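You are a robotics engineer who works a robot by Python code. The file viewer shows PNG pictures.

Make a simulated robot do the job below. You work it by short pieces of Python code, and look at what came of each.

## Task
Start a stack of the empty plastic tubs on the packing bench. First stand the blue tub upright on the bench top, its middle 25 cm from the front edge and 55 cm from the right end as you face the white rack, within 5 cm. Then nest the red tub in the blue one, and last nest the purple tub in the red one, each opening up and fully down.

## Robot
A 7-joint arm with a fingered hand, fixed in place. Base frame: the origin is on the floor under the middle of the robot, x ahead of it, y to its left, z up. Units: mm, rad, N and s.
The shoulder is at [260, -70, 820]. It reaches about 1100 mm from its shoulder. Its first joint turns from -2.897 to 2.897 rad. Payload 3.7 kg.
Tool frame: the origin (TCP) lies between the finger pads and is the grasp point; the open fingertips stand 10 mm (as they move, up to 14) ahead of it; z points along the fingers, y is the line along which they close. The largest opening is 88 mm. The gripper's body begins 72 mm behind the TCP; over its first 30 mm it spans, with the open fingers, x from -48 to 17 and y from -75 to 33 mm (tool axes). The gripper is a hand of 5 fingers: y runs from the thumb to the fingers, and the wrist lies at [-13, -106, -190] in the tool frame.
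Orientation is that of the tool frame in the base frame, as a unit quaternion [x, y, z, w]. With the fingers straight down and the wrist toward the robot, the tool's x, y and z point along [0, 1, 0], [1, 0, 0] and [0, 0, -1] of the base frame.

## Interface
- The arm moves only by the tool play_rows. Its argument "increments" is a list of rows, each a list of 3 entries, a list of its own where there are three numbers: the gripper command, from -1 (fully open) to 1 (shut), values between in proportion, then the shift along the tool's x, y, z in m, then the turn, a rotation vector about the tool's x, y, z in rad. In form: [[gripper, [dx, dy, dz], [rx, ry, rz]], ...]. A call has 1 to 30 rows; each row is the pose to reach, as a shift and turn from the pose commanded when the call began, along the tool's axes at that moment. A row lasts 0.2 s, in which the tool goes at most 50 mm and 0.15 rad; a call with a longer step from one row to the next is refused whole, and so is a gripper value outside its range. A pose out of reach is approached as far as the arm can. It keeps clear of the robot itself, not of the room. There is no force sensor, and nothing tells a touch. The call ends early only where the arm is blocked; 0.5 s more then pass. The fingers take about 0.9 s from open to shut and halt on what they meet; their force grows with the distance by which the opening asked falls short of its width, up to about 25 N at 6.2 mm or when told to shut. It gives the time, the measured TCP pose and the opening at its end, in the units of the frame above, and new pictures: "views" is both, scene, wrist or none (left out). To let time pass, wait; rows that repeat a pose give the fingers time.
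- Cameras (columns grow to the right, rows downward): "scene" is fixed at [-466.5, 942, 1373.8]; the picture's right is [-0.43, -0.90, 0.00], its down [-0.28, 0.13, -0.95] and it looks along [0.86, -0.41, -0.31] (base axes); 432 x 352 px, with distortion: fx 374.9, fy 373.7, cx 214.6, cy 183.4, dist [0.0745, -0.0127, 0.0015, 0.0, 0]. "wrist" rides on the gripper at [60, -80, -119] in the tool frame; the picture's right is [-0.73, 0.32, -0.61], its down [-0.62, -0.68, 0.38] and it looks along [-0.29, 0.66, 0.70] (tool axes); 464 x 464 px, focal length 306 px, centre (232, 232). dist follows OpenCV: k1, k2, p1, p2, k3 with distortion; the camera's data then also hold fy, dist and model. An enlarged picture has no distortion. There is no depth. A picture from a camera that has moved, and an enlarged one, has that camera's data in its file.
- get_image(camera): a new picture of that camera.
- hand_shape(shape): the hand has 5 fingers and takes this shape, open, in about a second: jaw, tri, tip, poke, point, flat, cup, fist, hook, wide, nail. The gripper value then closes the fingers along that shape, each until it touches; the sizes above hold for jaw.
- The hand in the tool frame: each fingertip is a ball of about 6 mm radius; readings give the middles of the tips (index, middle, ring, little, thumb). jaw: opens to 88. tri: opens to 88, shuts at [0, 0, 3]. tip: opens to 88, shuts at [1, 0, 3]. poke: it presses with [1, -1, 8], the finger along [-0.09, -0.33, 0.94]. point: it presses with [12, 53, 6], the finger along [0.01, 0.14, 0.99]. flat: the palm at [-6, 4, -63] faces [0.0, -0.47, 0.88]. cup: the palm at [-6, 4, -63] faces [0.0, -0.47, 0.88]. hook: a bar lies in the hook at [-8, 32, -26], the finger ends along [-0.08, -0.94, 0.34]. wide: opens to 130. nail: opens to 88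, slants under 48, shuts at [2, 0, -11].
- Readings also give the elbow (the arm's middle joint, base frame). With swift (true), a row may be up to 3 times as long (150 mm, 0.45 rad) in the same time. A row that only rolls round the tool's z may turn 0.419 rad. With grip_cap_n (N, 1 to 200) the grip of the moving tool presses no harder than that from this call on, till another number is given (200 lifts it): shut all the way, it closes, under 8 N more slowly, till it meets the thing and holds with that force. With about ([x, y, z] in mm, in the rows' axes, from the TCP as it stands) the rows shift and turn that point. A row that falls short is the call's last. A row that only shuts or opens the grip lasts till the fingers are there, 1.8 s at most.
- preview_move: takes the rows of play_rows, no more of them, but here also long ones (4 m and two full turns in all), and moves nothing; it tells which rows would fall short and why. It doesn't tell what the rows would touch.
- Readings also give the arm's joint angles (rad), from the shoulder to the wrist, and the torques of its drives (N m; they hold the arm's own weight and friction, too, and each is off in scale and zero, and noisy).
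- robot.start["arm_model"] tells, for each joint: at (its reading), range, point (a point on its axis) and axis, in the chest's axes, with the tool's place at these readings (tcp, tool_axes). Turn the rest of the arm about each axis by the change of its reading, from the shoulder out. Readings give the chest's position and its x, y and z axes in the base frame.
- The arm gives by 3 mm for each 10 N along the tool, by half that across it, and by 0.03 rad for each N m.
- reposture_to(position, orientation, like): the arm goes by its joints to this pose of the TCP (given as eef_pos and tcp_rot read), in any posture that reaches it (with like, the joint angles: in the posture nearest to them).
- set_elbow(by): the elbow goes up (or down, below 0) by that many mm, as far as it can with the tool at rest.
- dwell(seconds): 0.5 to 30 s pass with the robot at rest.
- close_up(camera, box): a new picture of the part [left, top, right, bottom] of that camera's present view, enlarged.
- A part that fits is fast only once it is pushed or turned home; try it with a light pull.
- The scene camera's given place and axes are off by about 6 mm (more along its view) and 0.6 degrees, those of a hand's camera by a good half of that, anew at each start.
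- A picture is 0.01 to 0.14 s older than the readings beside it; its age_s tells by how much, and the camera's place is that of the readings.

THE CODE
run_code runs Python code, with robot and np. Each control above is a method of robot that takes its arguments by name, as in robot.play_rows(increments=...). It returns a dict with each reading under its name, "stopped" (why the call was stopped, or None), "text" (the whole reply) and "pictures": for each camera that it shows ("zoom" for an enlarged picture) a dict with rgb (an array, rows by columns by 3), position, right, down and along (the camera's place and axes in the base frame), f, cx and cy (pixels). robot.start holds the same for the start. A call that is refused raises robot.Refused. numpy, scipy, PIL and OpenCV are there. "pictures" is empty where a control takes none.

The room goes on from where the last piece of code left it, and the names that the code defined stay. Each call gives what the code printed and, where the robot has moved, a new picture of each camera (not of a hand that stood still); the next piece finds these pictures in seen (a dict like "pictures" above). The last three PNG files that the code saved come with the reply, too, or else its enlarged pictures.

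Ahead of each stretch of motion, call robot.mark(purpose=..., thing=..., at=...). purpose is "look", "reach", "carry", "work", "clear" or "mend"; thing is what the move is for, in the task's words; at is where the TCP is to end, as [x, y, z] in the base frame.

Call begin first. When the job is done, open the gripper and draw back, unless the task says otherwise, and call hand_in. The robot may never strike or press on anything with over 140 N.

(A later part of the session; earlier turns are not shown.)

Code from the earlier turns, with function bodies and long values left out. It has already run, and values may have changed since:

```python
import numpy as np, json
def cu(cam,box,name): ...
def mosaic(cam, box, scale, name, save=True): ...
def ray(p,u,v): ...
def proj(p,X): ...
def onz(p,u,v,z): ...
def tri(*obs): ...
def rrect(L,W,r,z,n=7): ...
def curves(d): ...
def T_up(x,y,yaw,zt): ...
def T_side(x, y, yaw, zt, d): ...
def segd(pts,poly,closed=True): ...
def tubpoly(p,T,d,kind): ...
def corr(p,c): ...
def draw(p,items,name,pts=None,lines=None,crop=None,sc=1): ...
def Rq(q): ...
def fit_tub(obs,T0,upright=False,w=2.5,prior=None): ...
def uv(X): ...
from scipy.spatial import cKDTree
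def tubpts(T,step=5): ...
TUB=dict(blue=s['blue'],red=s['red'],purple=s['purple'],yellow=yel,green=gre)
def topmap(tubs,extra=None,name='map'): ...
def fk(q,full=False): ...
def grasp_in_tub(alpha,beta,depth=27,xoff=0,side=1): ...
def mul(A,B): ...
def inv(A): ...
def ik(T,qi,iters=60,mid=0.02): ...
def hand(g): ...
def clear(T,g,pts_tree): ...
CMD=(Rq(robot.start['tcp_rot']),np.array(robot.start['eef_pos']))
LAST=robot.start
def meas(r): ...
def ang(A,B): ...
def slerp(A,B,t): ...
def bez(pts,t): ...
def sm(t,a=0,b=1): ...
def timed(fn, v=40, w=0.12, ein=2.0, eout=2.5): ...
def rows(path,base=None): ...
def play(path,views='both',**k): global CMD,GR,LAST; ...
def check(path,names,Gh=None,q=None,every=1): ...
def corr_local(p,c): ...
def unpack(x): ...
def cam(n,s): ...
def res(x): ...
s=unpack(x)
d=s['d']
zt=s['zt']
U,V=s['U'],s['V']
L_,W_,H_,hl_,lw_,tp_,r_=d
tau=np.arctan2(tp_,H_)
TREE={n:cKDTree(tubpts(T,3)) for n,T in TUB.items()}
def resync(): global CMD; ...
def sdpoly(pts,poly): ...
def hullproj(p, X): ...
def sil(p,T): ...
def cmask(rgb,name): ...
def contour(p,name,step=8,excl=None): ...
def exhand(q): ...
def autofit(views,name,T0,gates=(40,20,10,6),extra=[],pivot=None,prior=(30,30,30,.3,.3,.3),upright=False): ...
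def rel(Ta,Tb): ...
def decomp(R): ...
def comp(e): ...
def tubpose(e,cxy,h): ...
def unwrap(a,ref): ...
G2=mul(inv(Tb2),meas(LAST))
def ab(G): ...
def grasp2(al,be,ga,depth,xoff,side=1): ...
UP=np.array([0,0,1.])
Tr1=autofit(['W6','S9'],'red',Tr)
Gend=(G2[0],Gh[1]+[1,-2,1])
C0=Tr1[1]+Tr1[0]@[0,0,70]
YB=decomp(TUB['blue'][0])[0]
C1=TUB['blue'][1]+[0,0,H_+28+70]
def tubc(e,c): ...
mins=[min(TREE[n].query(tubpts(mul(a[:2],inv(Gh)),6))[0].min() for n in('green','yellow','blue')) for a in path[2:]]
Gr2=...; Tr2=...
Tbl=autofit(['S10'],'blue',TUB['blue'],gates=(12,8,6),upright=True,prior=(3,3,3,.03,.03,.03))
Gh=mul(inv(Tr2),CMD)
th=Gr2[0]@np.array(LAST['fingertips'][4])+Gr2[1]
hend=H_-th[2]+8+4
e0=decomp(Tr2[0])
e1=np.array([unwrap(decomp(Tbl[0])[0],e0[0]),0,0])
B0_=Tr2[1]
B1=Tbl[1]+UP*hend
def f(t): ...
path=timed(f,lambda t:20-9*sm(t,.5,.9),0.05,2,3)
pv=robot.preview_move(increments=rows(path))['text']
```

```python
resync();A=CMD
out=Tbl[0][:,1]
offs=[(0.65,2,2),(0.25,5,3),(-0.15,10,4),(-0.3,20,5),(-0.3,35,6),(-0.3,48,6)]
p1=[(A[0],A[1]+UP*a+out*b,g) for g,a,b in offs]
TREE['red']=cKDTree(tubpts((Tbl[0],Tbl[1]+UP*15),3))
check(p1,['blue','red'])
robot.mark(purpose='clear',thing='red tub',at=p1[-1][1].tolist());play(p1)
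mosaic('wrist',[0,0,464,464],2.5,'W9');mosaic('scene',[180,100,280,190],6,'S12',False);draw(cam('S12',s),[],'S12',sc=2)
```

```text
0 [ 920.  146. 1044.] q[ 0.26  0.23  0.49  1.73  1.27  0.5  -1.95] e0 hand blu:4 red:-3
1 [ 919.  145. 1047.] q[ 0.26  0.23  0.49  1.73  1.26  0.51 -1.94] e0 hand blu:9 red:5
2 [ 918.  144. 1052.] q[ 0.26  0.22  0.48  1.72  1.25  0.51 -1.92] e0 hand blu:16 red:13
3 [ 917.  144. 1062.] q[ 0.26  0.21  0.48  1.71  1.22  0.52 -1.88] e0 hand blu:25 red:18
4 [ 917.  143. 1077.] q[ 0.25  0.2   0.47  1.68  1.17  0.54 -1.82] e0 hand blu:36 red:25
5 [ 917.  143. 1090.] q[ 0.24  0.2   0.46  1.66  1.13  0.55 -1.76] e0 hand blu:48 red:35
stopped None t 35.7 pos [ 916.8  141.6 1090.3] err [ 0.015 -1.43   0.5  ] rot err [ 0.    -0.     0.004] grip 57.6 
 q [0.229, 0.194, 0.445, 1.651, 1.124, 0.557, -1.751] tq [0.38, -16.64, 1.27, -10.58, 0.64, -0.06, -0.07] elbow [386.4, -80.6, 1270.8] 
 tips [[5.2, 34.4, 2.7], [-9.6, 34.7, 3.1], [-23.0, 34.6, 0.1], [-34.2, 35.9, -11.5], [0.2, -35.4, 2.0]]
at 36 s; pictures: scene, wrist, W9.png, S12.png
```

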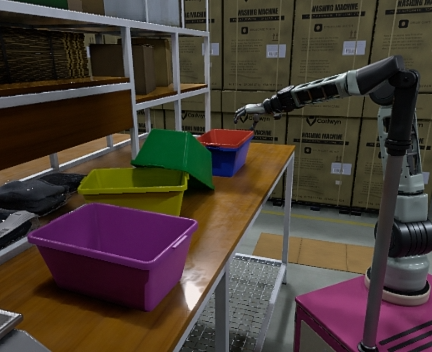

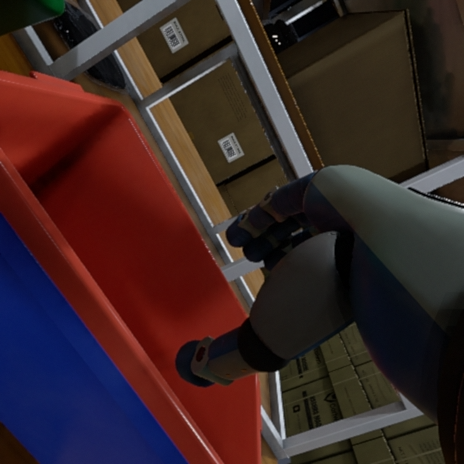

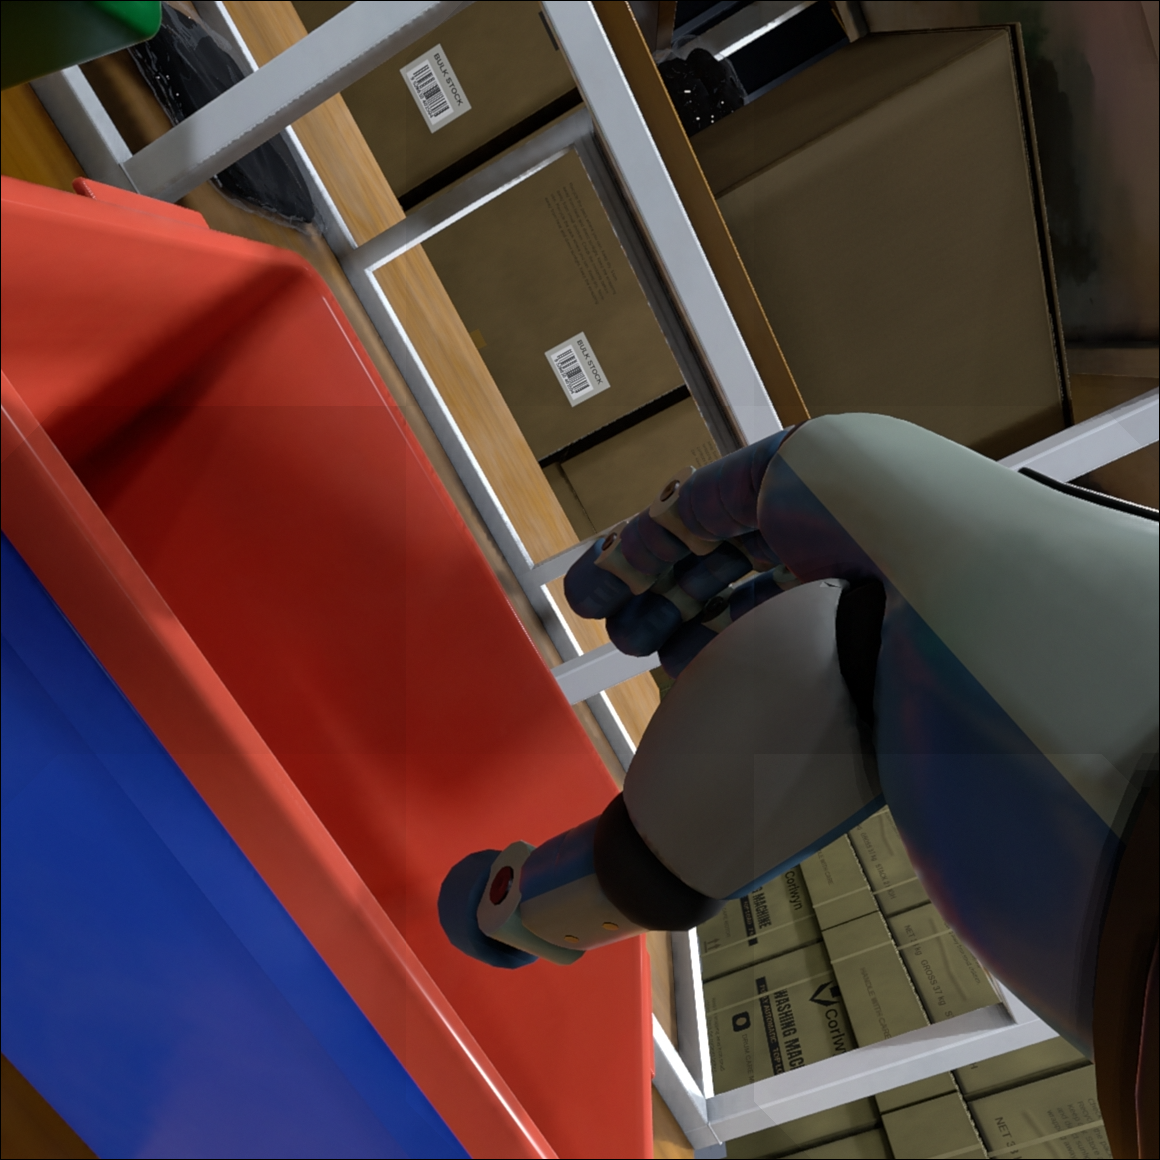

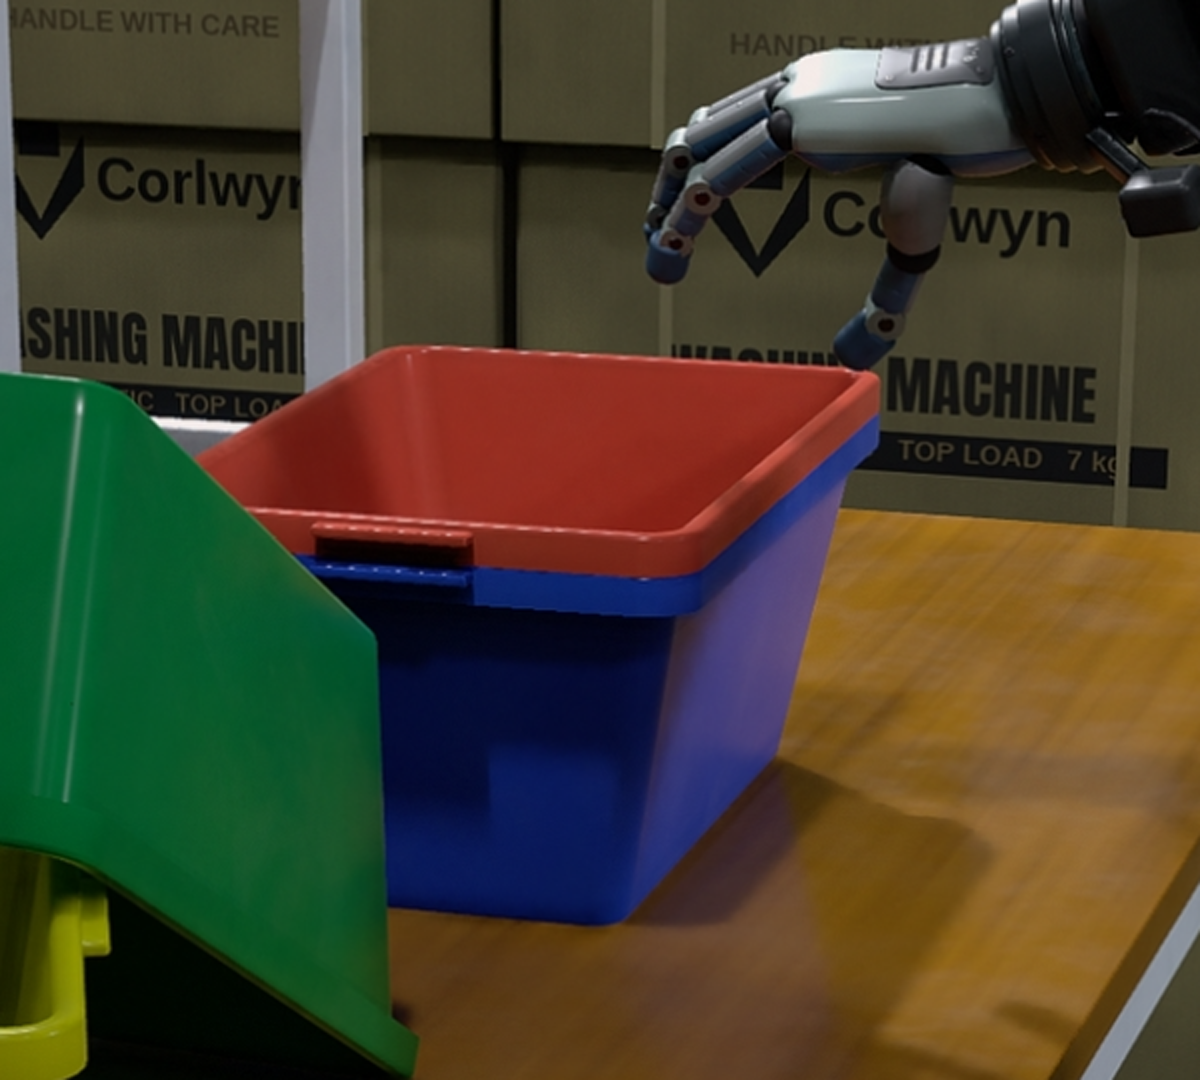

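```python
PITCH=14.0
Trn=autofit(['W9','S12'],'red',(Tbl[0],Tbl[1]+UP*PITCH),gates=(40,20,10,6),extra=[('W9','lipb',[(60,620),(250,870),(440,1120)])]);print(rel(Tbl,Trn))
Tbl2=autofit(['S12'],'blue',(Trn[0] @ np.eye(3),Trn[1]*[1,1,0]+UP*zt),gates=(12,8,6),upright=True,prior=(3,3,3,.03,.03,.03));print(rel(Tbl,Tbl2))
print('from front',Trn[1]@V-s['vf'],'from right end',s['ue']-Trn[1]@U)
STK=T_up(Trn[1][0],Trn[1][1],decomp(Trn[0])[0],zt)
TUB['blue']=STK;TUB['red']=(STK[0],STK[1]+UP*PITCH)
for n in('blue','red'):TREE[n]=cKDTree(tubpts(TUB[n],3))
mosaic('scene',[0,170,260,352],5,'S13',False)
Tpu=autofit(['S13'],'purple',TUB['purple'],gates=(12,8,6),upright=True);print(rel(TUB['purple'],Tpu))
for al in(10,15,19):
  for be in(-11,-16):
    G=grasp2(al,be,-5,27,5,side=-1);T=mul(TUB['purple'],G);q,ep,er=ik(T,np.array(LAST['joint angles']),100)
    print(al,be,uv(T[1]),q,round(ep),[(n,clear(T,-.3,TREE[n])) for n in('yellow','green')])
```

```text
points [95, 48] median px 0.8494234435067675
('shift', array([-9.314, -5.323, 11.746]), 'turn in tub axes deg', array([-0.657,  0.695,  0.338]))
points [32] median px 0.3892169039693767
('shift', array([-0.131, -9.138, -0.01 ]), 'turn in tub axes deg', array([-0.659,  0.693,  0.679]))
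from front 244.08240309312464 from right end 550.1199592196143
points [191] median px 0.6363090937008334
('shift', array([-0.917,  0.797,  0.   ]), 'turn in tub axes deg', array([ 0.   ,  0.   , -0.323]))
10 -11 [[-282.287  770.613 1001.231]] [-0.904  0.677  0.738  1.196  0.406  0.687 -1.32 ] 0 [('yellow', (np.float64(61.8), 62)), ('green', (np.float64(94.6), 62))]
10 -16 [[-282.319  770.364 1001.172]] [-0.915  0.64   0.707  1.25   0.439  0.608 -1.396] 0 [('yellow', (np.float64(63.2), 62)), ('green', (np.float64(99.2), 62))]
15 -11 [[-282.047  770.604 1001.128]] [-0.857  0.684  0.779  1.244  0.542  0.64  -1.464] 0 [('yellow', (np.float64(44.5), 62)), ('green', (np.float64(76.5), 62))]
15 -16 [[-282.078  770.36  1001.07 ]] [-0.857  0.655  0.769  1.293  0.57   0.565 -1.548] 0 [('yellow', (np.float64(45.8), 62)), ('green', (np.float64(81.2), 62))]
19 -11 [[-281.861  770.601 1001.031]] [-0.813  0.7    0.829  1.278  0.638  0.607 -1.579] 0 [('yellow', (np.float64(30.6), 62)), ('green', (np.float64(62.6), 62))]
19 -16 [[-281.892  770.362 1000.975]] [-0.804  0.678  0.837  1.323  0.66   0.535 -1.666] 0 [('yellow', (np.float64(31.5), 62)), ('green', (np.float64(67.3), 62))]
at 36 s; pictures: fW9.png, fS12.png, fS13.png
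```

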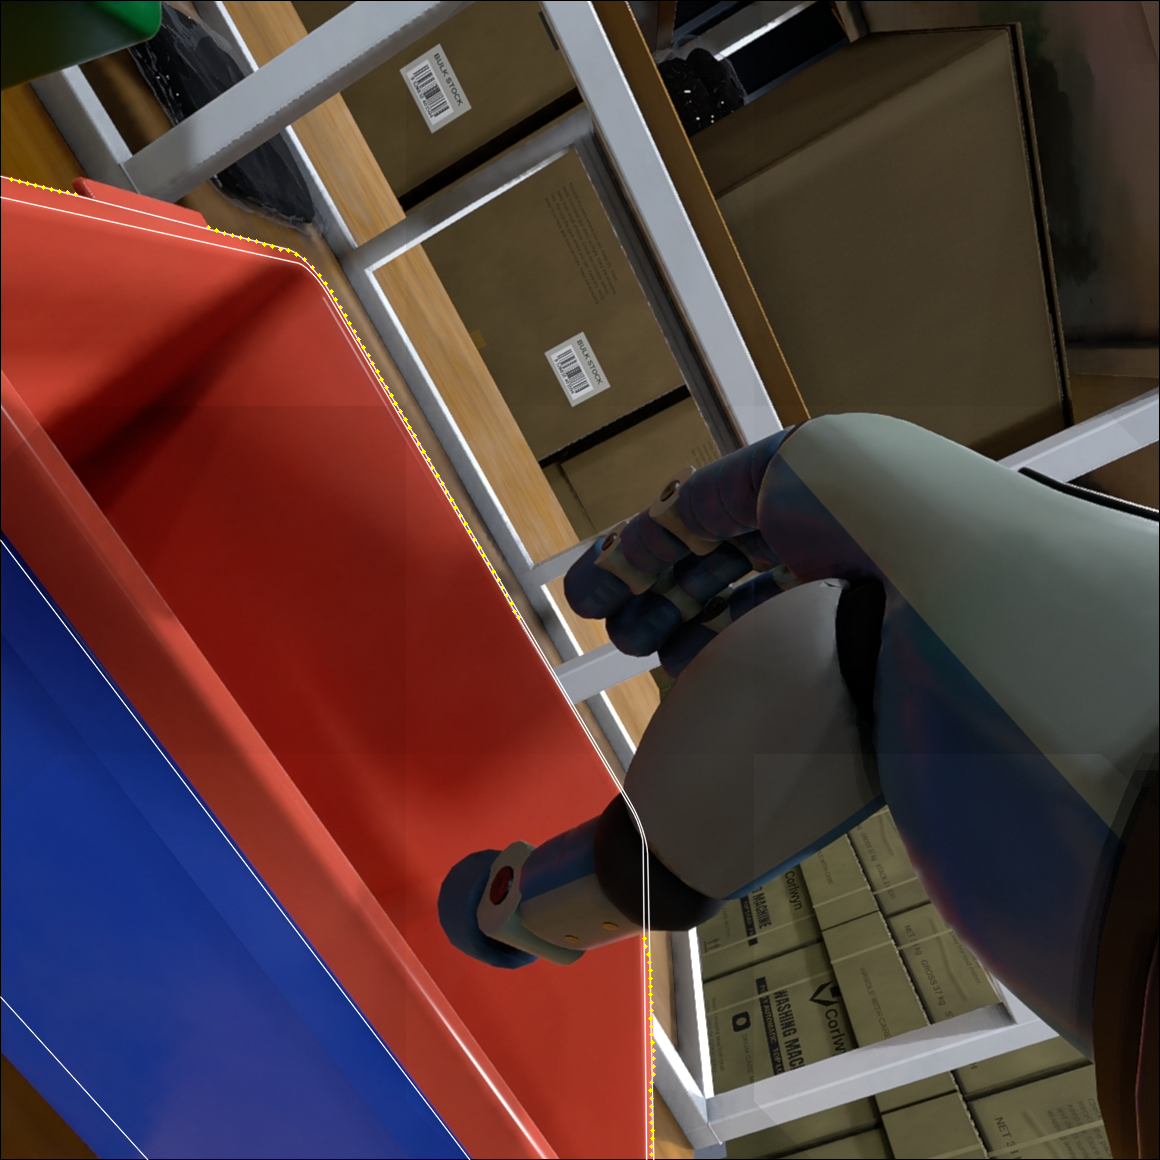

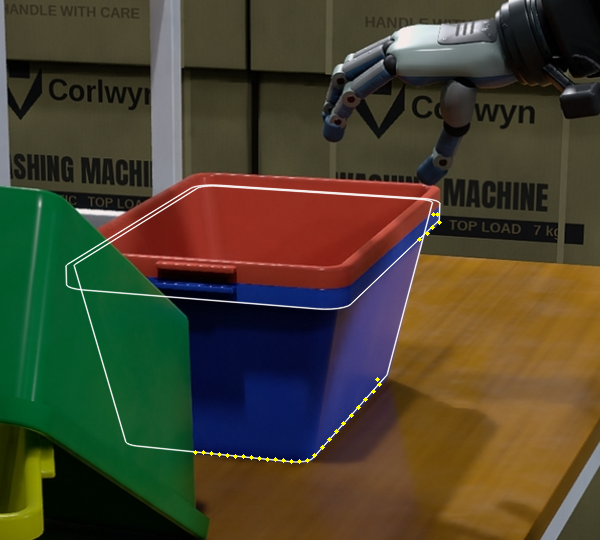

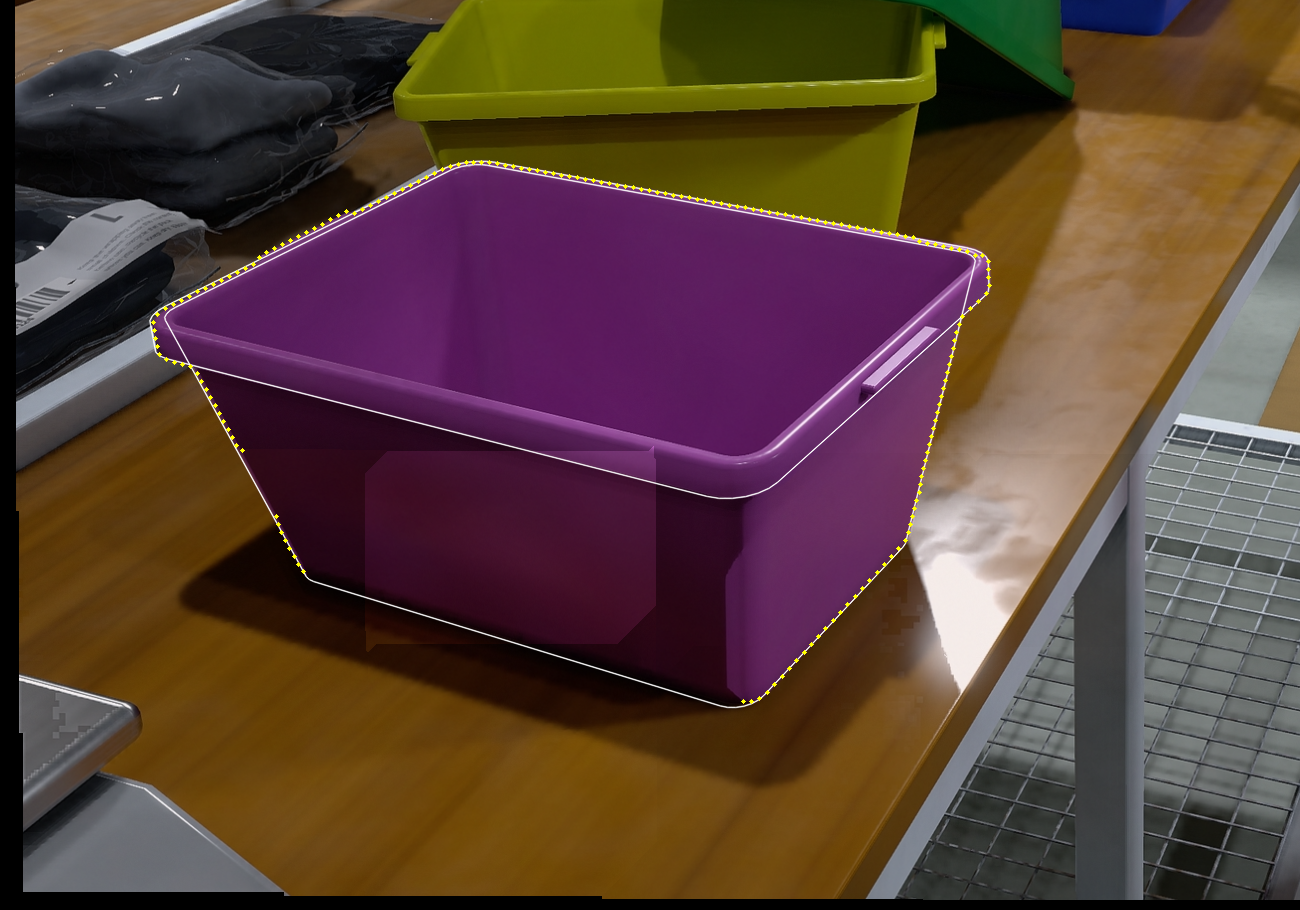

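```python
TUB['purple']=(Tpu[0]@np.diag([-1,-1,1.]),Tpu[1]);TREE['purple']=cKDTree(tubpts(TUB['purple'],3))
Gp=grasp2(15,-13,-5,26,5);Tg=mul(TUB['purple'],Gp)
upw=TUB['purple'][0]@np.array([0,np.sin(tau),np.cos(tau)])
Tpre=(Tg[0],Tg[1]+upw*62)
resync();A=CMD
f=lambda t:(slerp(A[0],Tpre[0],sm(t,0,.95)*.5+.5*t),bez([A[1],A[1]+UP*90-V*70-U*60,U*100+V*600+UP*1220,Tpre[1]+UP*110-V*30+U*10,Tpre[1]],t),-0.3)
path=timed(f,lambda t:46-18*sm(t,.85,1),0.125,2,2.5);print(len(path))
def forearm(path,names,q=None):
    q=np.array(LAST['joint angles']) if q is None else q;o=[]
    for R,p,g in path:
        q,_,_=ik((R,p),q,12,0.004);pts=fk(q,True)[2];c=np.linspace(pts[3],pts[5],12)
        o.append(round(min(TREE[n].query(c)[0].min() for n in names)-60))
    print('forearm',o)
check(path+[(Tg[0],Tg[1],0)],['red','green','yellow','purple']);forearm(path+[(Tg[0],Tg[1],0)],['green','yellow'])
print(robot.preview_move(increments=rows(path+[(Tg[0],Tg[1],0)]))['text'])
```

```text
23
0 [ 909.  142. 1098.] q[ 0.24  0.18  0.45  1.66  1.13  0.58 -1.76] e0 hand red:41 gre:241 yel:432 pur:752
1 [ 881.  147. 1116.] q[ 0.25  0.12  0.45  1.67  1.12  0.65 -1.74] e0 hand red:64 gre:229 yel:415 pur:741
2 [ 844.  162. 1134.] q[ 0.26  0.06  0.46  1.7   1.13  0.73 -1.73] e0 hand red:87 gre:210 yel:387 pur:720
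3 [ 806.  182. 1147.] q[ 0.26  0.    0.47  1.73  1.13  0.79 -1.72] e0 hand red:104 gre:194 yel:356 pur:696
4 [ 770.  205. 1157.] q[ 0.24 -0.05  0.48  1.75  1.14  0.84 -1.71] e0 hand red:117 gre:181 yel:326 pur:662
5 [ 734.  231. 1165.] q[ 0.22 -0.09  0.5   1.77  1.15  0.88 -1.7 ] e0 hand red:132 gre:172 yel:297 pur:622
6 [ 699.  258. 1171.] q[ 0.19 -0.13  0.52  1.78  1.16  0.91 -1.69] e0 hand red:153 gre:161 yel:270 pur:580
7 [ 666.  287. 1175.] q[ 0.16 -0.16  0.55  1.79  1.16  0.93 -1.68] e0 hand red:179 gre:150 yel:246 pur:538
8 [ 633.  317. 1178.] q[ 0.13 -0.17  0.58  1.79  1.17  0.93 -1.66] e0 hand red:209 gre:138 yel:227 pur:496
9 [ 602.  348. 1180.] q[ 0.1  -0.18  0.63  1.78  1.16  0.93 -1.64] e0 hand red:242 gre:124 yel:213 pur:454
10 [ 571.  380. 1181.] q[ 0.06 -0.17  0.68  1.76  1.15  0.91 -1.62] e0 hand red:276 gre:111 yel:202 pur:413
11 [ 542.  414. 1180.] q[ 0.02 -0.14  0.74  1.74  1.13  0.88 -1.59] e0 hand red:312 gre:108 yel:190 pur:372
12 [ 513.  448. 1178.] q[-0.01 -0.1   0.82  1.71  1.09  0.84 -1.56] e0 hand red:327 gre:118 yel:179 pur:331
13 [ 486.  483. 1174.] q[-0.05 -0.03  0.9   1.67  1.02  0.78 -1.52] e0 hand red:340 gre:133 yel:166 pur:290
14 [ 460.  518. 1170.] q[-0.12  0.06  0.98  1.62  0.9   0.71 -1.45] e0 hand red:355 gre:137 yel:147 pur:251
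15 [ 435.  555. 1163.] q[-0.23  0.16  1.03  1.56  0.74  0.65 -1.35] e0 hand red:372 gre:137 yel:130 pur:213
16 [ 412.  591. 1154.] q[-0.37  0.27  1.01  1.49  0.6   0.62 -1.27] e0 hand red:391 gre:148 yel:119 pur:177
17 [ 391.  629. 1143.] q[-0.51  0.36  0.97  1.42  0.49  0.62 -1.23] e0 hand red:410 gre:157 yel:116 pur:143
18 [ 372.  666. 1128.] q[-0.64  0.45  0.94  1.33  0.42  0.63 -1.21] e0 hand red:430 gre:151 yel:122 pur:113
19 [ 357.  702. 1107.] q[-0.74  0.55  0.91  1.24  0.36  0.66 -1.21] e0 hand red:447 gre:145 yel:131 pur:85
20 [ 350.  726. 1083.] q[-0.79  0.63  0.91  1.18  0.33  0.68 -1.24] e0 hand red:455 gre:130 yel:125 pur:52
21 [ 350.  734. 1068.] q[-0.8   0.66  0.91  1.17  0.33  0.68 -1.27] e0 hand red:454 gre:118 yel:110 pur:36
22 [ 351.  736. 1063.] q[-0.8   0.67  0.92  1.17  0.32  0.68 -1.28] e0 hand red:452 gre:113 yel:104 pur:32
23 [ 343.  745. 1002.] q[-0.78  0.72  0.94  1.26  0.33  0.57 -1.35] e0 hand red:448 gre:80 yel:46 pur:14
forearm [341, 351, 356, 356, 353, 349, 341, 331, 319, 303, 286, 266, 244, 223, 203, 185, 170, 159, 153, 145, 128, 112, 106, 48]
every row is in reach
fingertips at the last pose, as now bent (base frame): [[315.0, 763.0, 1010.0], [326.0, 773.0, 1014.0], [335.0, 781.0, 1021.0], [344.0, 784.0, 1034.0], [367.0, 724.0, 984.0]]
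at 36 s; pictures: scene, wrist
```

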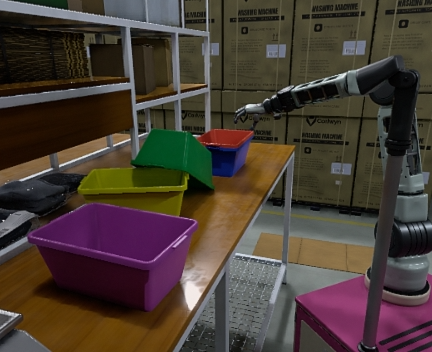

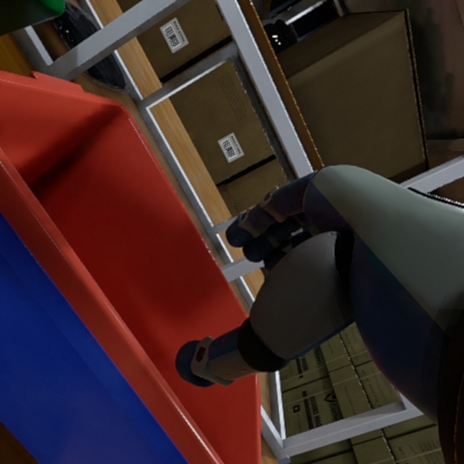

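```python
f=lambda t:(slerp(A[0],Tpre[0],sm(t,0,.95)*.5+.5*t),bez([A[1],A[1]+UP*70-V*50-U*70,U*100+V*650+UP*1190,Tpre[1]+UP*100-V*25+U*10,Tpre[1]],t),-0.3)
path=timed(f,lambda t:46-18*sm(t,.85,1),0.125,2,2.5)
m=min(clear(a[:2],a[2],TREE[n])[0] for a in path for n in('green','yellow'))
pv=robot.preview_move(increments=rows(path))['text'];print(pv,m,len(path))
if pv.startswith('every row') and m>55:
    robot.mark(purpose='reach',thing='purple tub',at=Tg[1].tolist());play(path)
    mosaic('wrist',[0,0,464,464],2.5,'W10',False);mosaic('scene',[10,110,260,330],5,'S14',False)
    Tpu=autofit(['W10','S14'],'purple',TUB['purple'],gates=(40,20,10,6));print(rel(TUB['purple'],Tpu))
```

```text
every row is in reach
fingertips at the last pose, as now bent (base frame): [[322.0, 754.0, 1071.0], [333.0, 764.0, 1075.0], [342.0, 772.0, 1082.0], [351.0, 775.0, 1095.0], [375.0, 715.0, 1045.0]] 77.0 22
stopped None t 41.2 pos [ 350.4  736.7 1061.7] err [-0.368  0.603 -1.266] rot err [0.005 0.001 0.001] grip 56.6 
 q [-0.819, 0.661, 0.88, 1.162, 0.356, 0.691, -1.295] tq [0.16, -26.41, 6.07, -9.17, 0.66, -0.45, -0.07] elbow [447.2, 175.9, 1174.5] 
 tips [[5.2, 34.4, 2.7], [-9.6, 34.7, 3.1], [-23.0, 34.6, 0.1], [-34.2, 35.9, -11.5], [0.1, -35.0, 3.0]]
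points [52, 30] median px 1.948566996636194
('shift', array([-9.385, 13.085, -4.698]), 'turn in tub axes deg', array([  7.399,  -2.983, -13.456]))
at 41 s; pictures: scene, wrist, fW10.png, fS14.png
```

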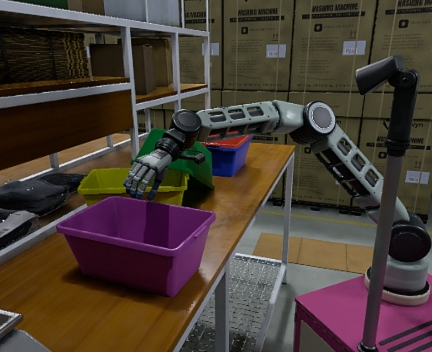

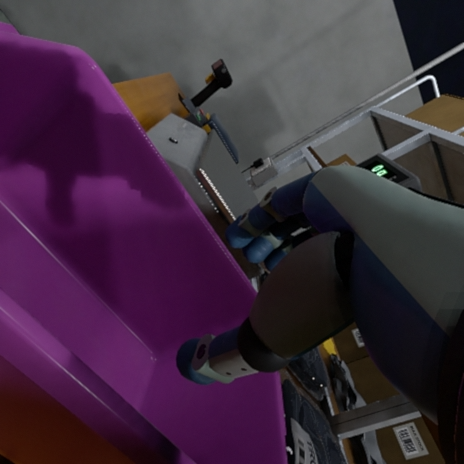

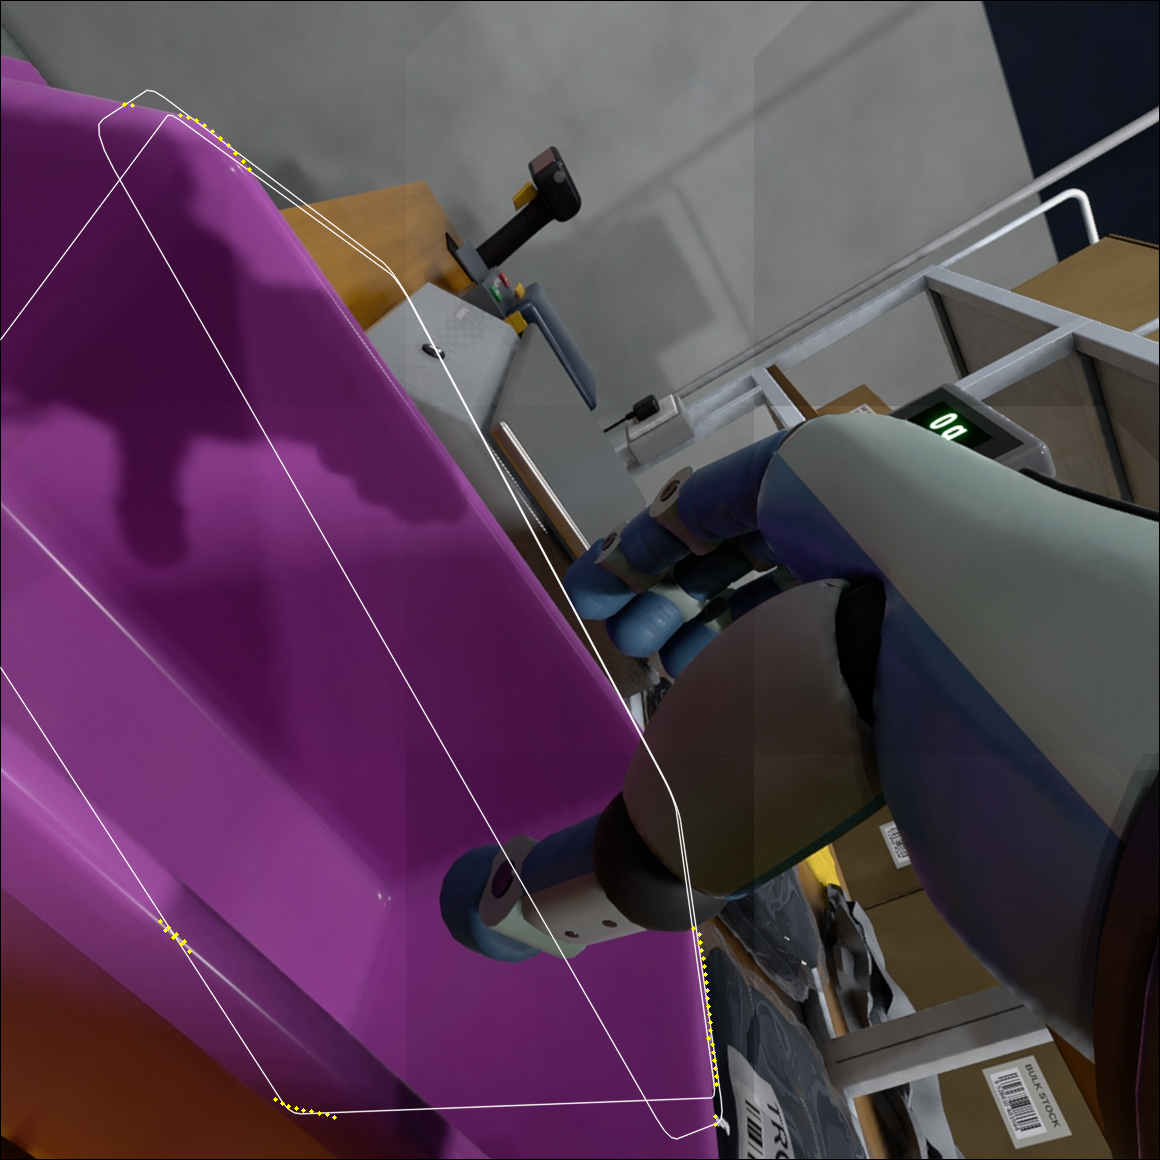

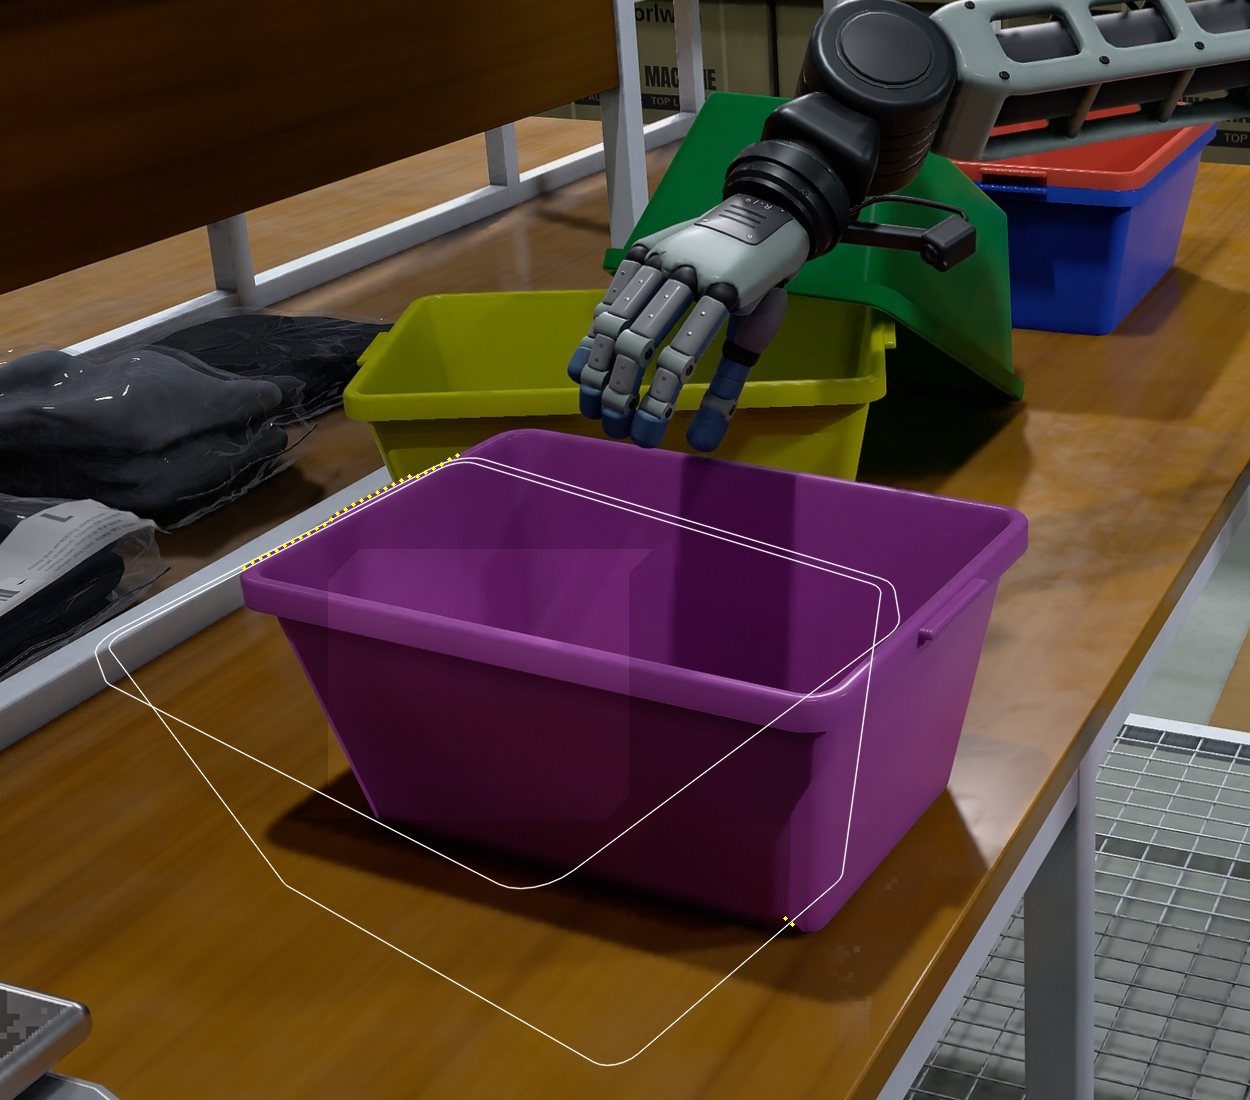

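```python
mosaic('scene',[10,110,260,330],5,'S14',False);mosaic('wrist',[0,0,464,464],2.5,'W10',False)
c14=cam('S14',s)
cor=np.array([onz(c14,*q,zt+H_) for q in[(238,572),(520,425),(1030,515),(830,705)]]);print(uv(cor))
cc=cor.mean(0);ax=cor[3]-cor[0]+cor[2]-cor[1]
T0=T_up(cc[0],cc[1],np.arctan2(ax[1],ax[0]),zt)
Tpu=autofit(['S14'],'purple',T0,gates=(30,15,8,6),upright=True);print(rel(TUB['purple'],Tpu))
Tpw=autofit(['W10','S14'],'purple',Tpu,gates=(30,15,8,6));print(rel(Tpu,Tpw),uv(Tpw[1]))
draw(c14,[(Tpw,d),(TUB['yellow'],d),(TUB['green'],d),(TUB['red'],d)],'oS14')
print(robot.get_image(camera='scene')['text'])
```

```text
[[-403.023  913.197 1024.993]
 [-206.608  899.115 1024.993]
 [-236.662  602.846 1024.993]
 [-429.606  616.014 1024.993]]
points [188] median px 0.8775534557506033
('shift', array([ 24.162, -55.493,   0.   ]), 'turn in tub axes deg', array([0.   , 0.   , 0.017]))
points [106, 188] median px 0.6310819855605225
('shift', array([ 3.054, -1.772, -1.804]), 'turn in tub axes deg', array([-0.129,  0.217,  1.107])) [[-314.011  762.307  887.496]]
taken
at 41 s; pictures: fW10.png, fS14.png, oS14.png
```

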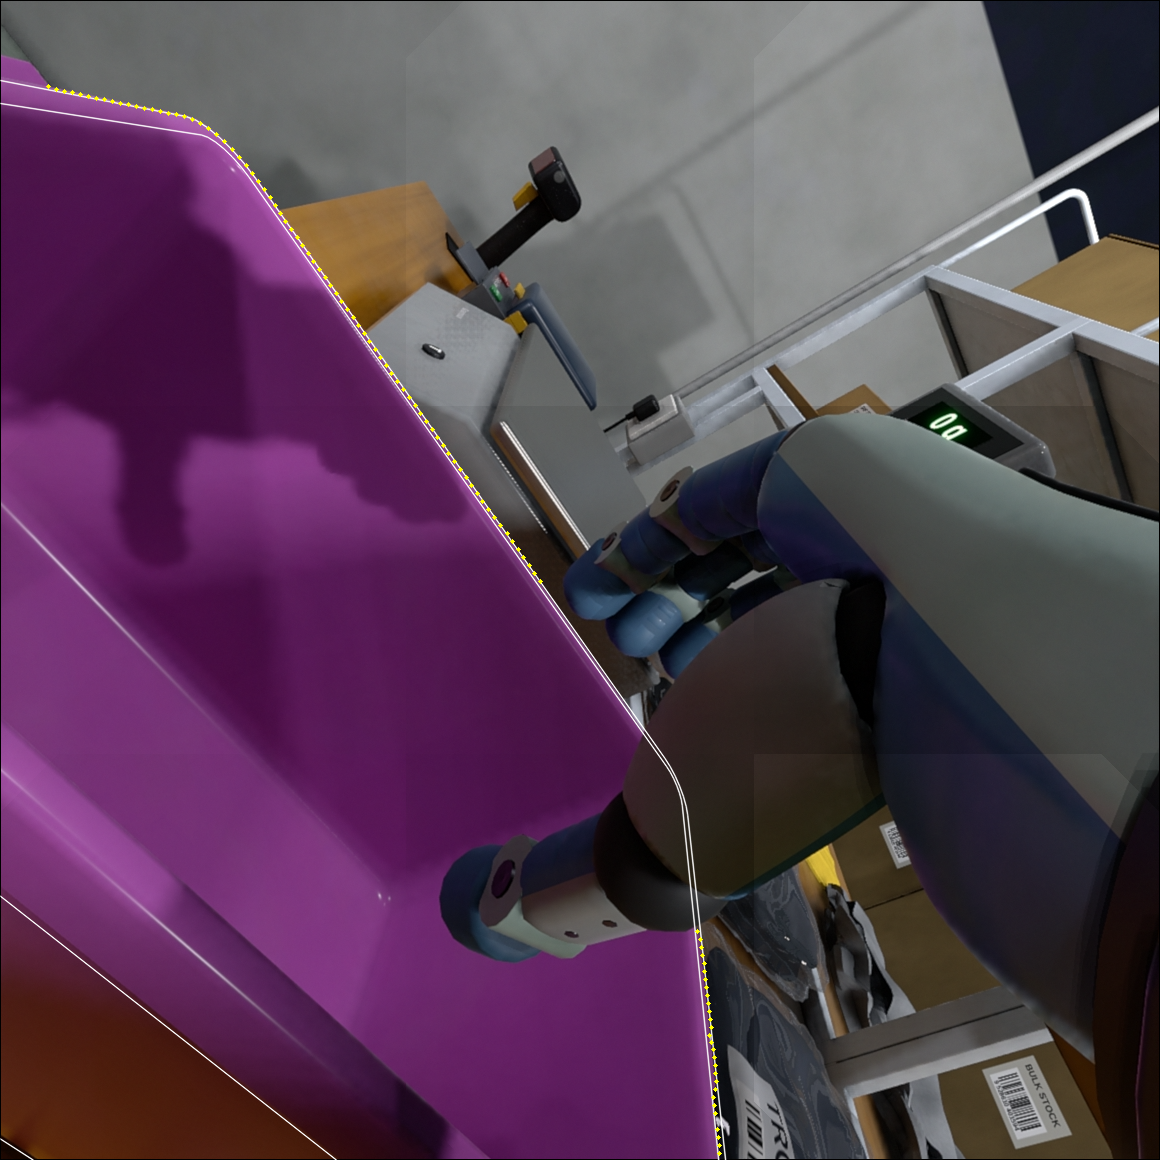

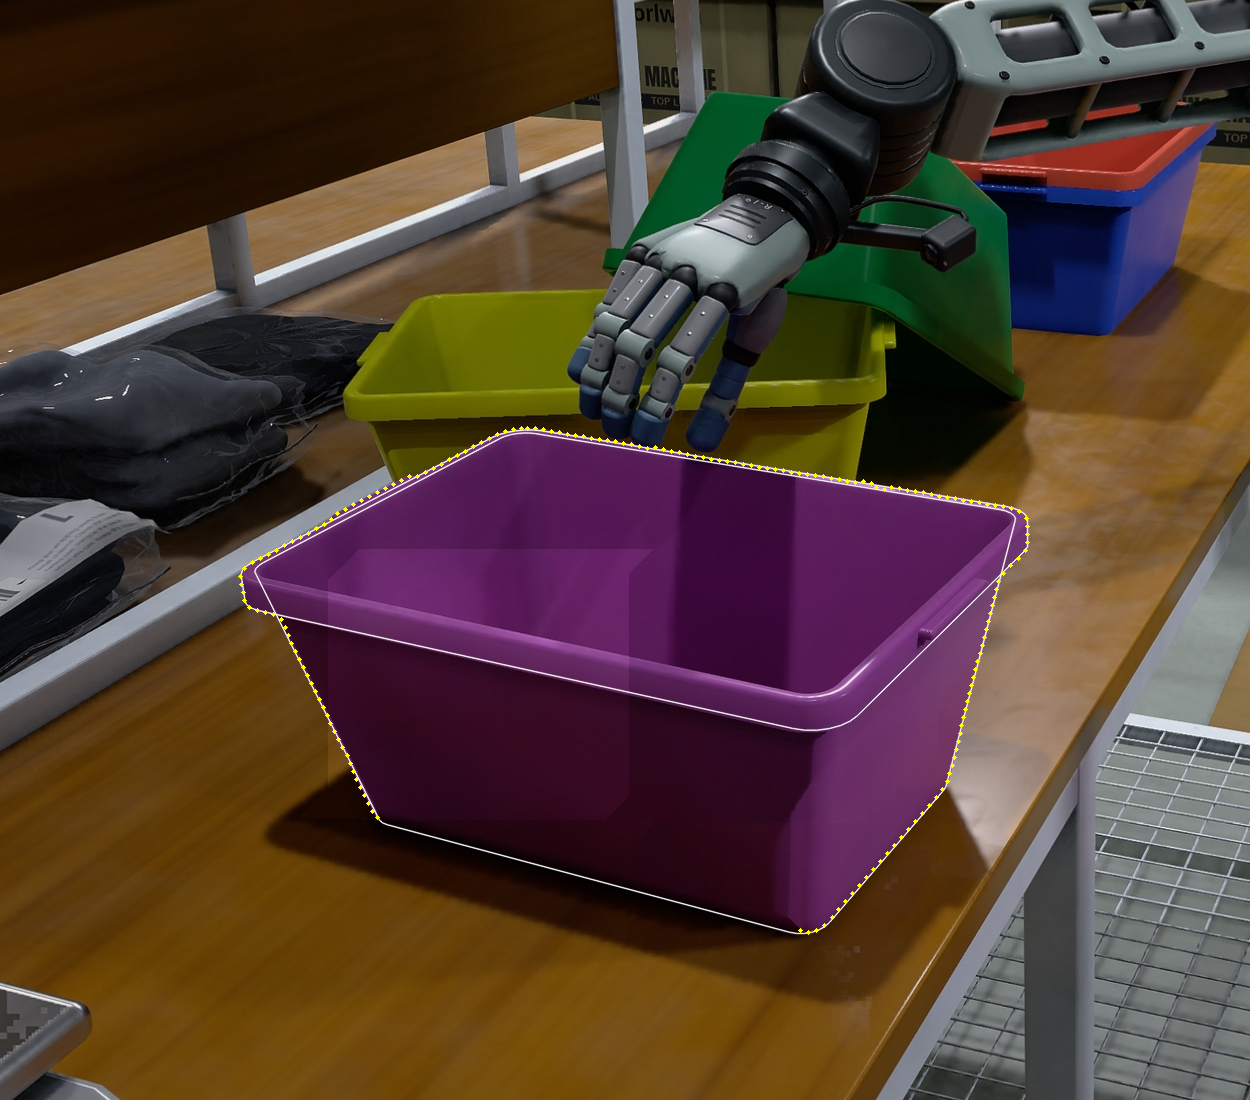

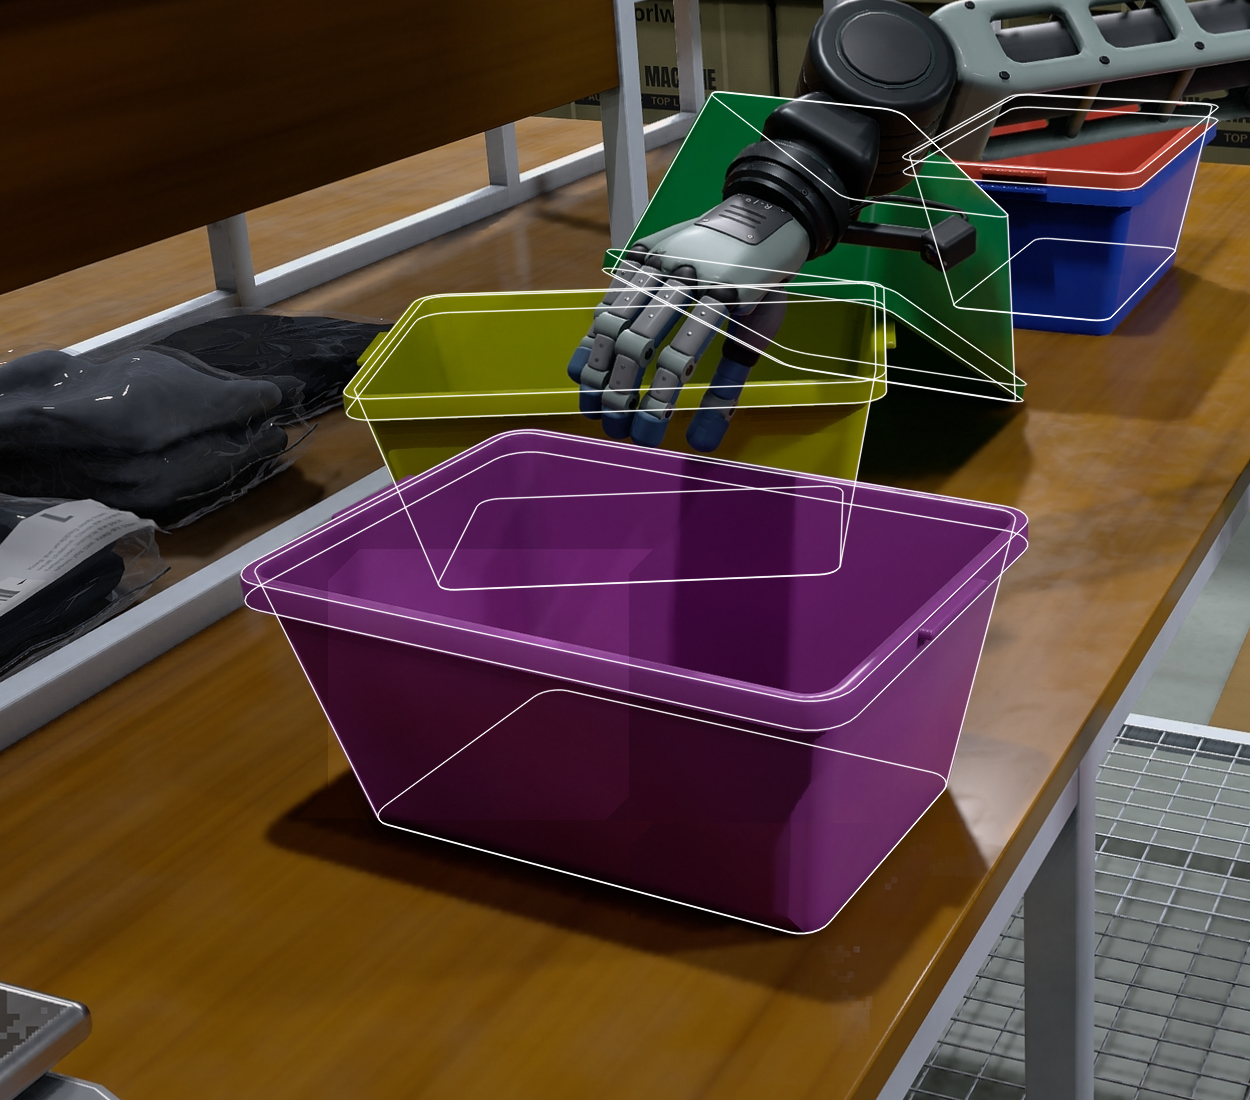

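```python
TUB['purple']=T_up(Tpw[1][0],Tpw[1][1],decomp(Tpw[0])[0]-0.005,zt-1);TREE['purple']=cKDTree(tubpts(TUB['purple'],3))
upw=TUB['purple'][0]@np.array([0,np.sin(tau),np.cos(tau)])
resync();A=CMD
for al,be in[(15,-13),(12,-13),(12,-16),(9,-14)]:
    T=mul(TUB['purple'],grasp2(al,be,-5,26,5));print(al,be,[(n,clear(T,-.3,TREE[n])) for n in('yellow','green')])
Gp=grasp2(13,-14,-5,26,5);Tg=mul(TUB['purple'],Gp)
f=lambda t:(slerp(A[0],Tg[0],sm(t,0,.7)),bez([A[1],Tg[1]+upw*70+(A[1]-Tg[1]-upw*62)*.3,Tg[1]+upw*62,Tg[1]],t),-0.3+0.55*sm(t,.7,1))
path=timed(f,20,0.1);path+=[(Tg[0],Tg[1],0.65),(Tg[0],Tg[1],1),(Tg[0],Tg[1],1)]
check(path,['purple','yellow','green']);forearm(path,['green','yellow'])
print(robot.preview_move(increments=rows(path))['text'])
```

```text
15 -13 [('yellow', (np.float64(36.2), 60)), ('green', (np.float64(47.5), 62))]
12 -13 [('yellow', (np.float64(43.0), 60)), ('green', (np.float64(57.8), 62))]
12 -16 [('yellow', (np.float64(44.7), 60)), ('green', (np.float64(62.2), 62))]
9 -14 [('yellow', (np.float64(50.3), 60)), ('green', (np.float64(69.6), 62))]
0 [ 353.  733. 1062.] q[-0.8   0.66  0.89  1.18  0.36  0.69 -1.31] e0 hand pur:23 yel:104 gre:112
1 [ 359.  720. 1064.] q[-0.76  0.64  0.91  1.22  0.38  0.68 -1.32] e0 hand pur:18 yel:103 gre:108
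2 [ 367.  704. 1063.] q[-0.71  0.61  0.93  1.27  0.39  0.68 -1.35] e0 hand pur:19 yel:98 gre:103
3 [ 373.  691. 1052.] q[-0.67  0.6   0.95  1.32  0.4   0.67 -1.38] e0 hand pur:18 yel:85 gre:93
4 [ 374.  687. 1034.] q[-0.64  0.61  0.97  1.37  0.42  0.63 -1.41] e0 hand pur:15 yel:68 gre:78
5 [ 373.  687. 1016.] q[-0.64  0.62  0.98  1.4   0.42  0.6  -1.44] e0 hand pur:8 yel:53 gre:65
6 [ 372.  688. 1005.] q[-0.63  0.63  0.99  1.42  0.42  0.58 -1.45] e0 hand pur:12 yel:44 gre:58
7 [ 371.  689. 1001.] q[-0.63  0.64  0.99  1.42  0.42  0.57 -1.45] e0 hand pur:12 yel:41 gre:56
8 [ 371.  689. 1001.] q[-0.63  0.64  0.99  1.42  0.42  0.57 -1.45] e0 hand pur:6 yel:41 gre:56
9 [ 371.  689. 1001.] q[-0.63  0.64  0.99  1.42  0.42  0.57 -1.45] e0 hand pur:-1 yel:41 gre:56
10 [ 371.  689. 1001.] q[-0.63  0.64  0.99  1.42  0.41  0.57 -1.45] e0 hand pur:-1 yel:41 gre:56
forearm [106, 108, 105, 95, 80, 67, 57, 53, 53, 53, 53]
every row is in reach
fingertips at the last pose, as now bent (base frame): [[343.0, 707.0, 1010.0], [354.0, 717.0, 1014.0], [362.0, 724.0, 1020.0], [371.0, 728.0, 1034.0], [396.0, 669.0, 985.0]]
at 41 s; pictures: scene, wrist
```

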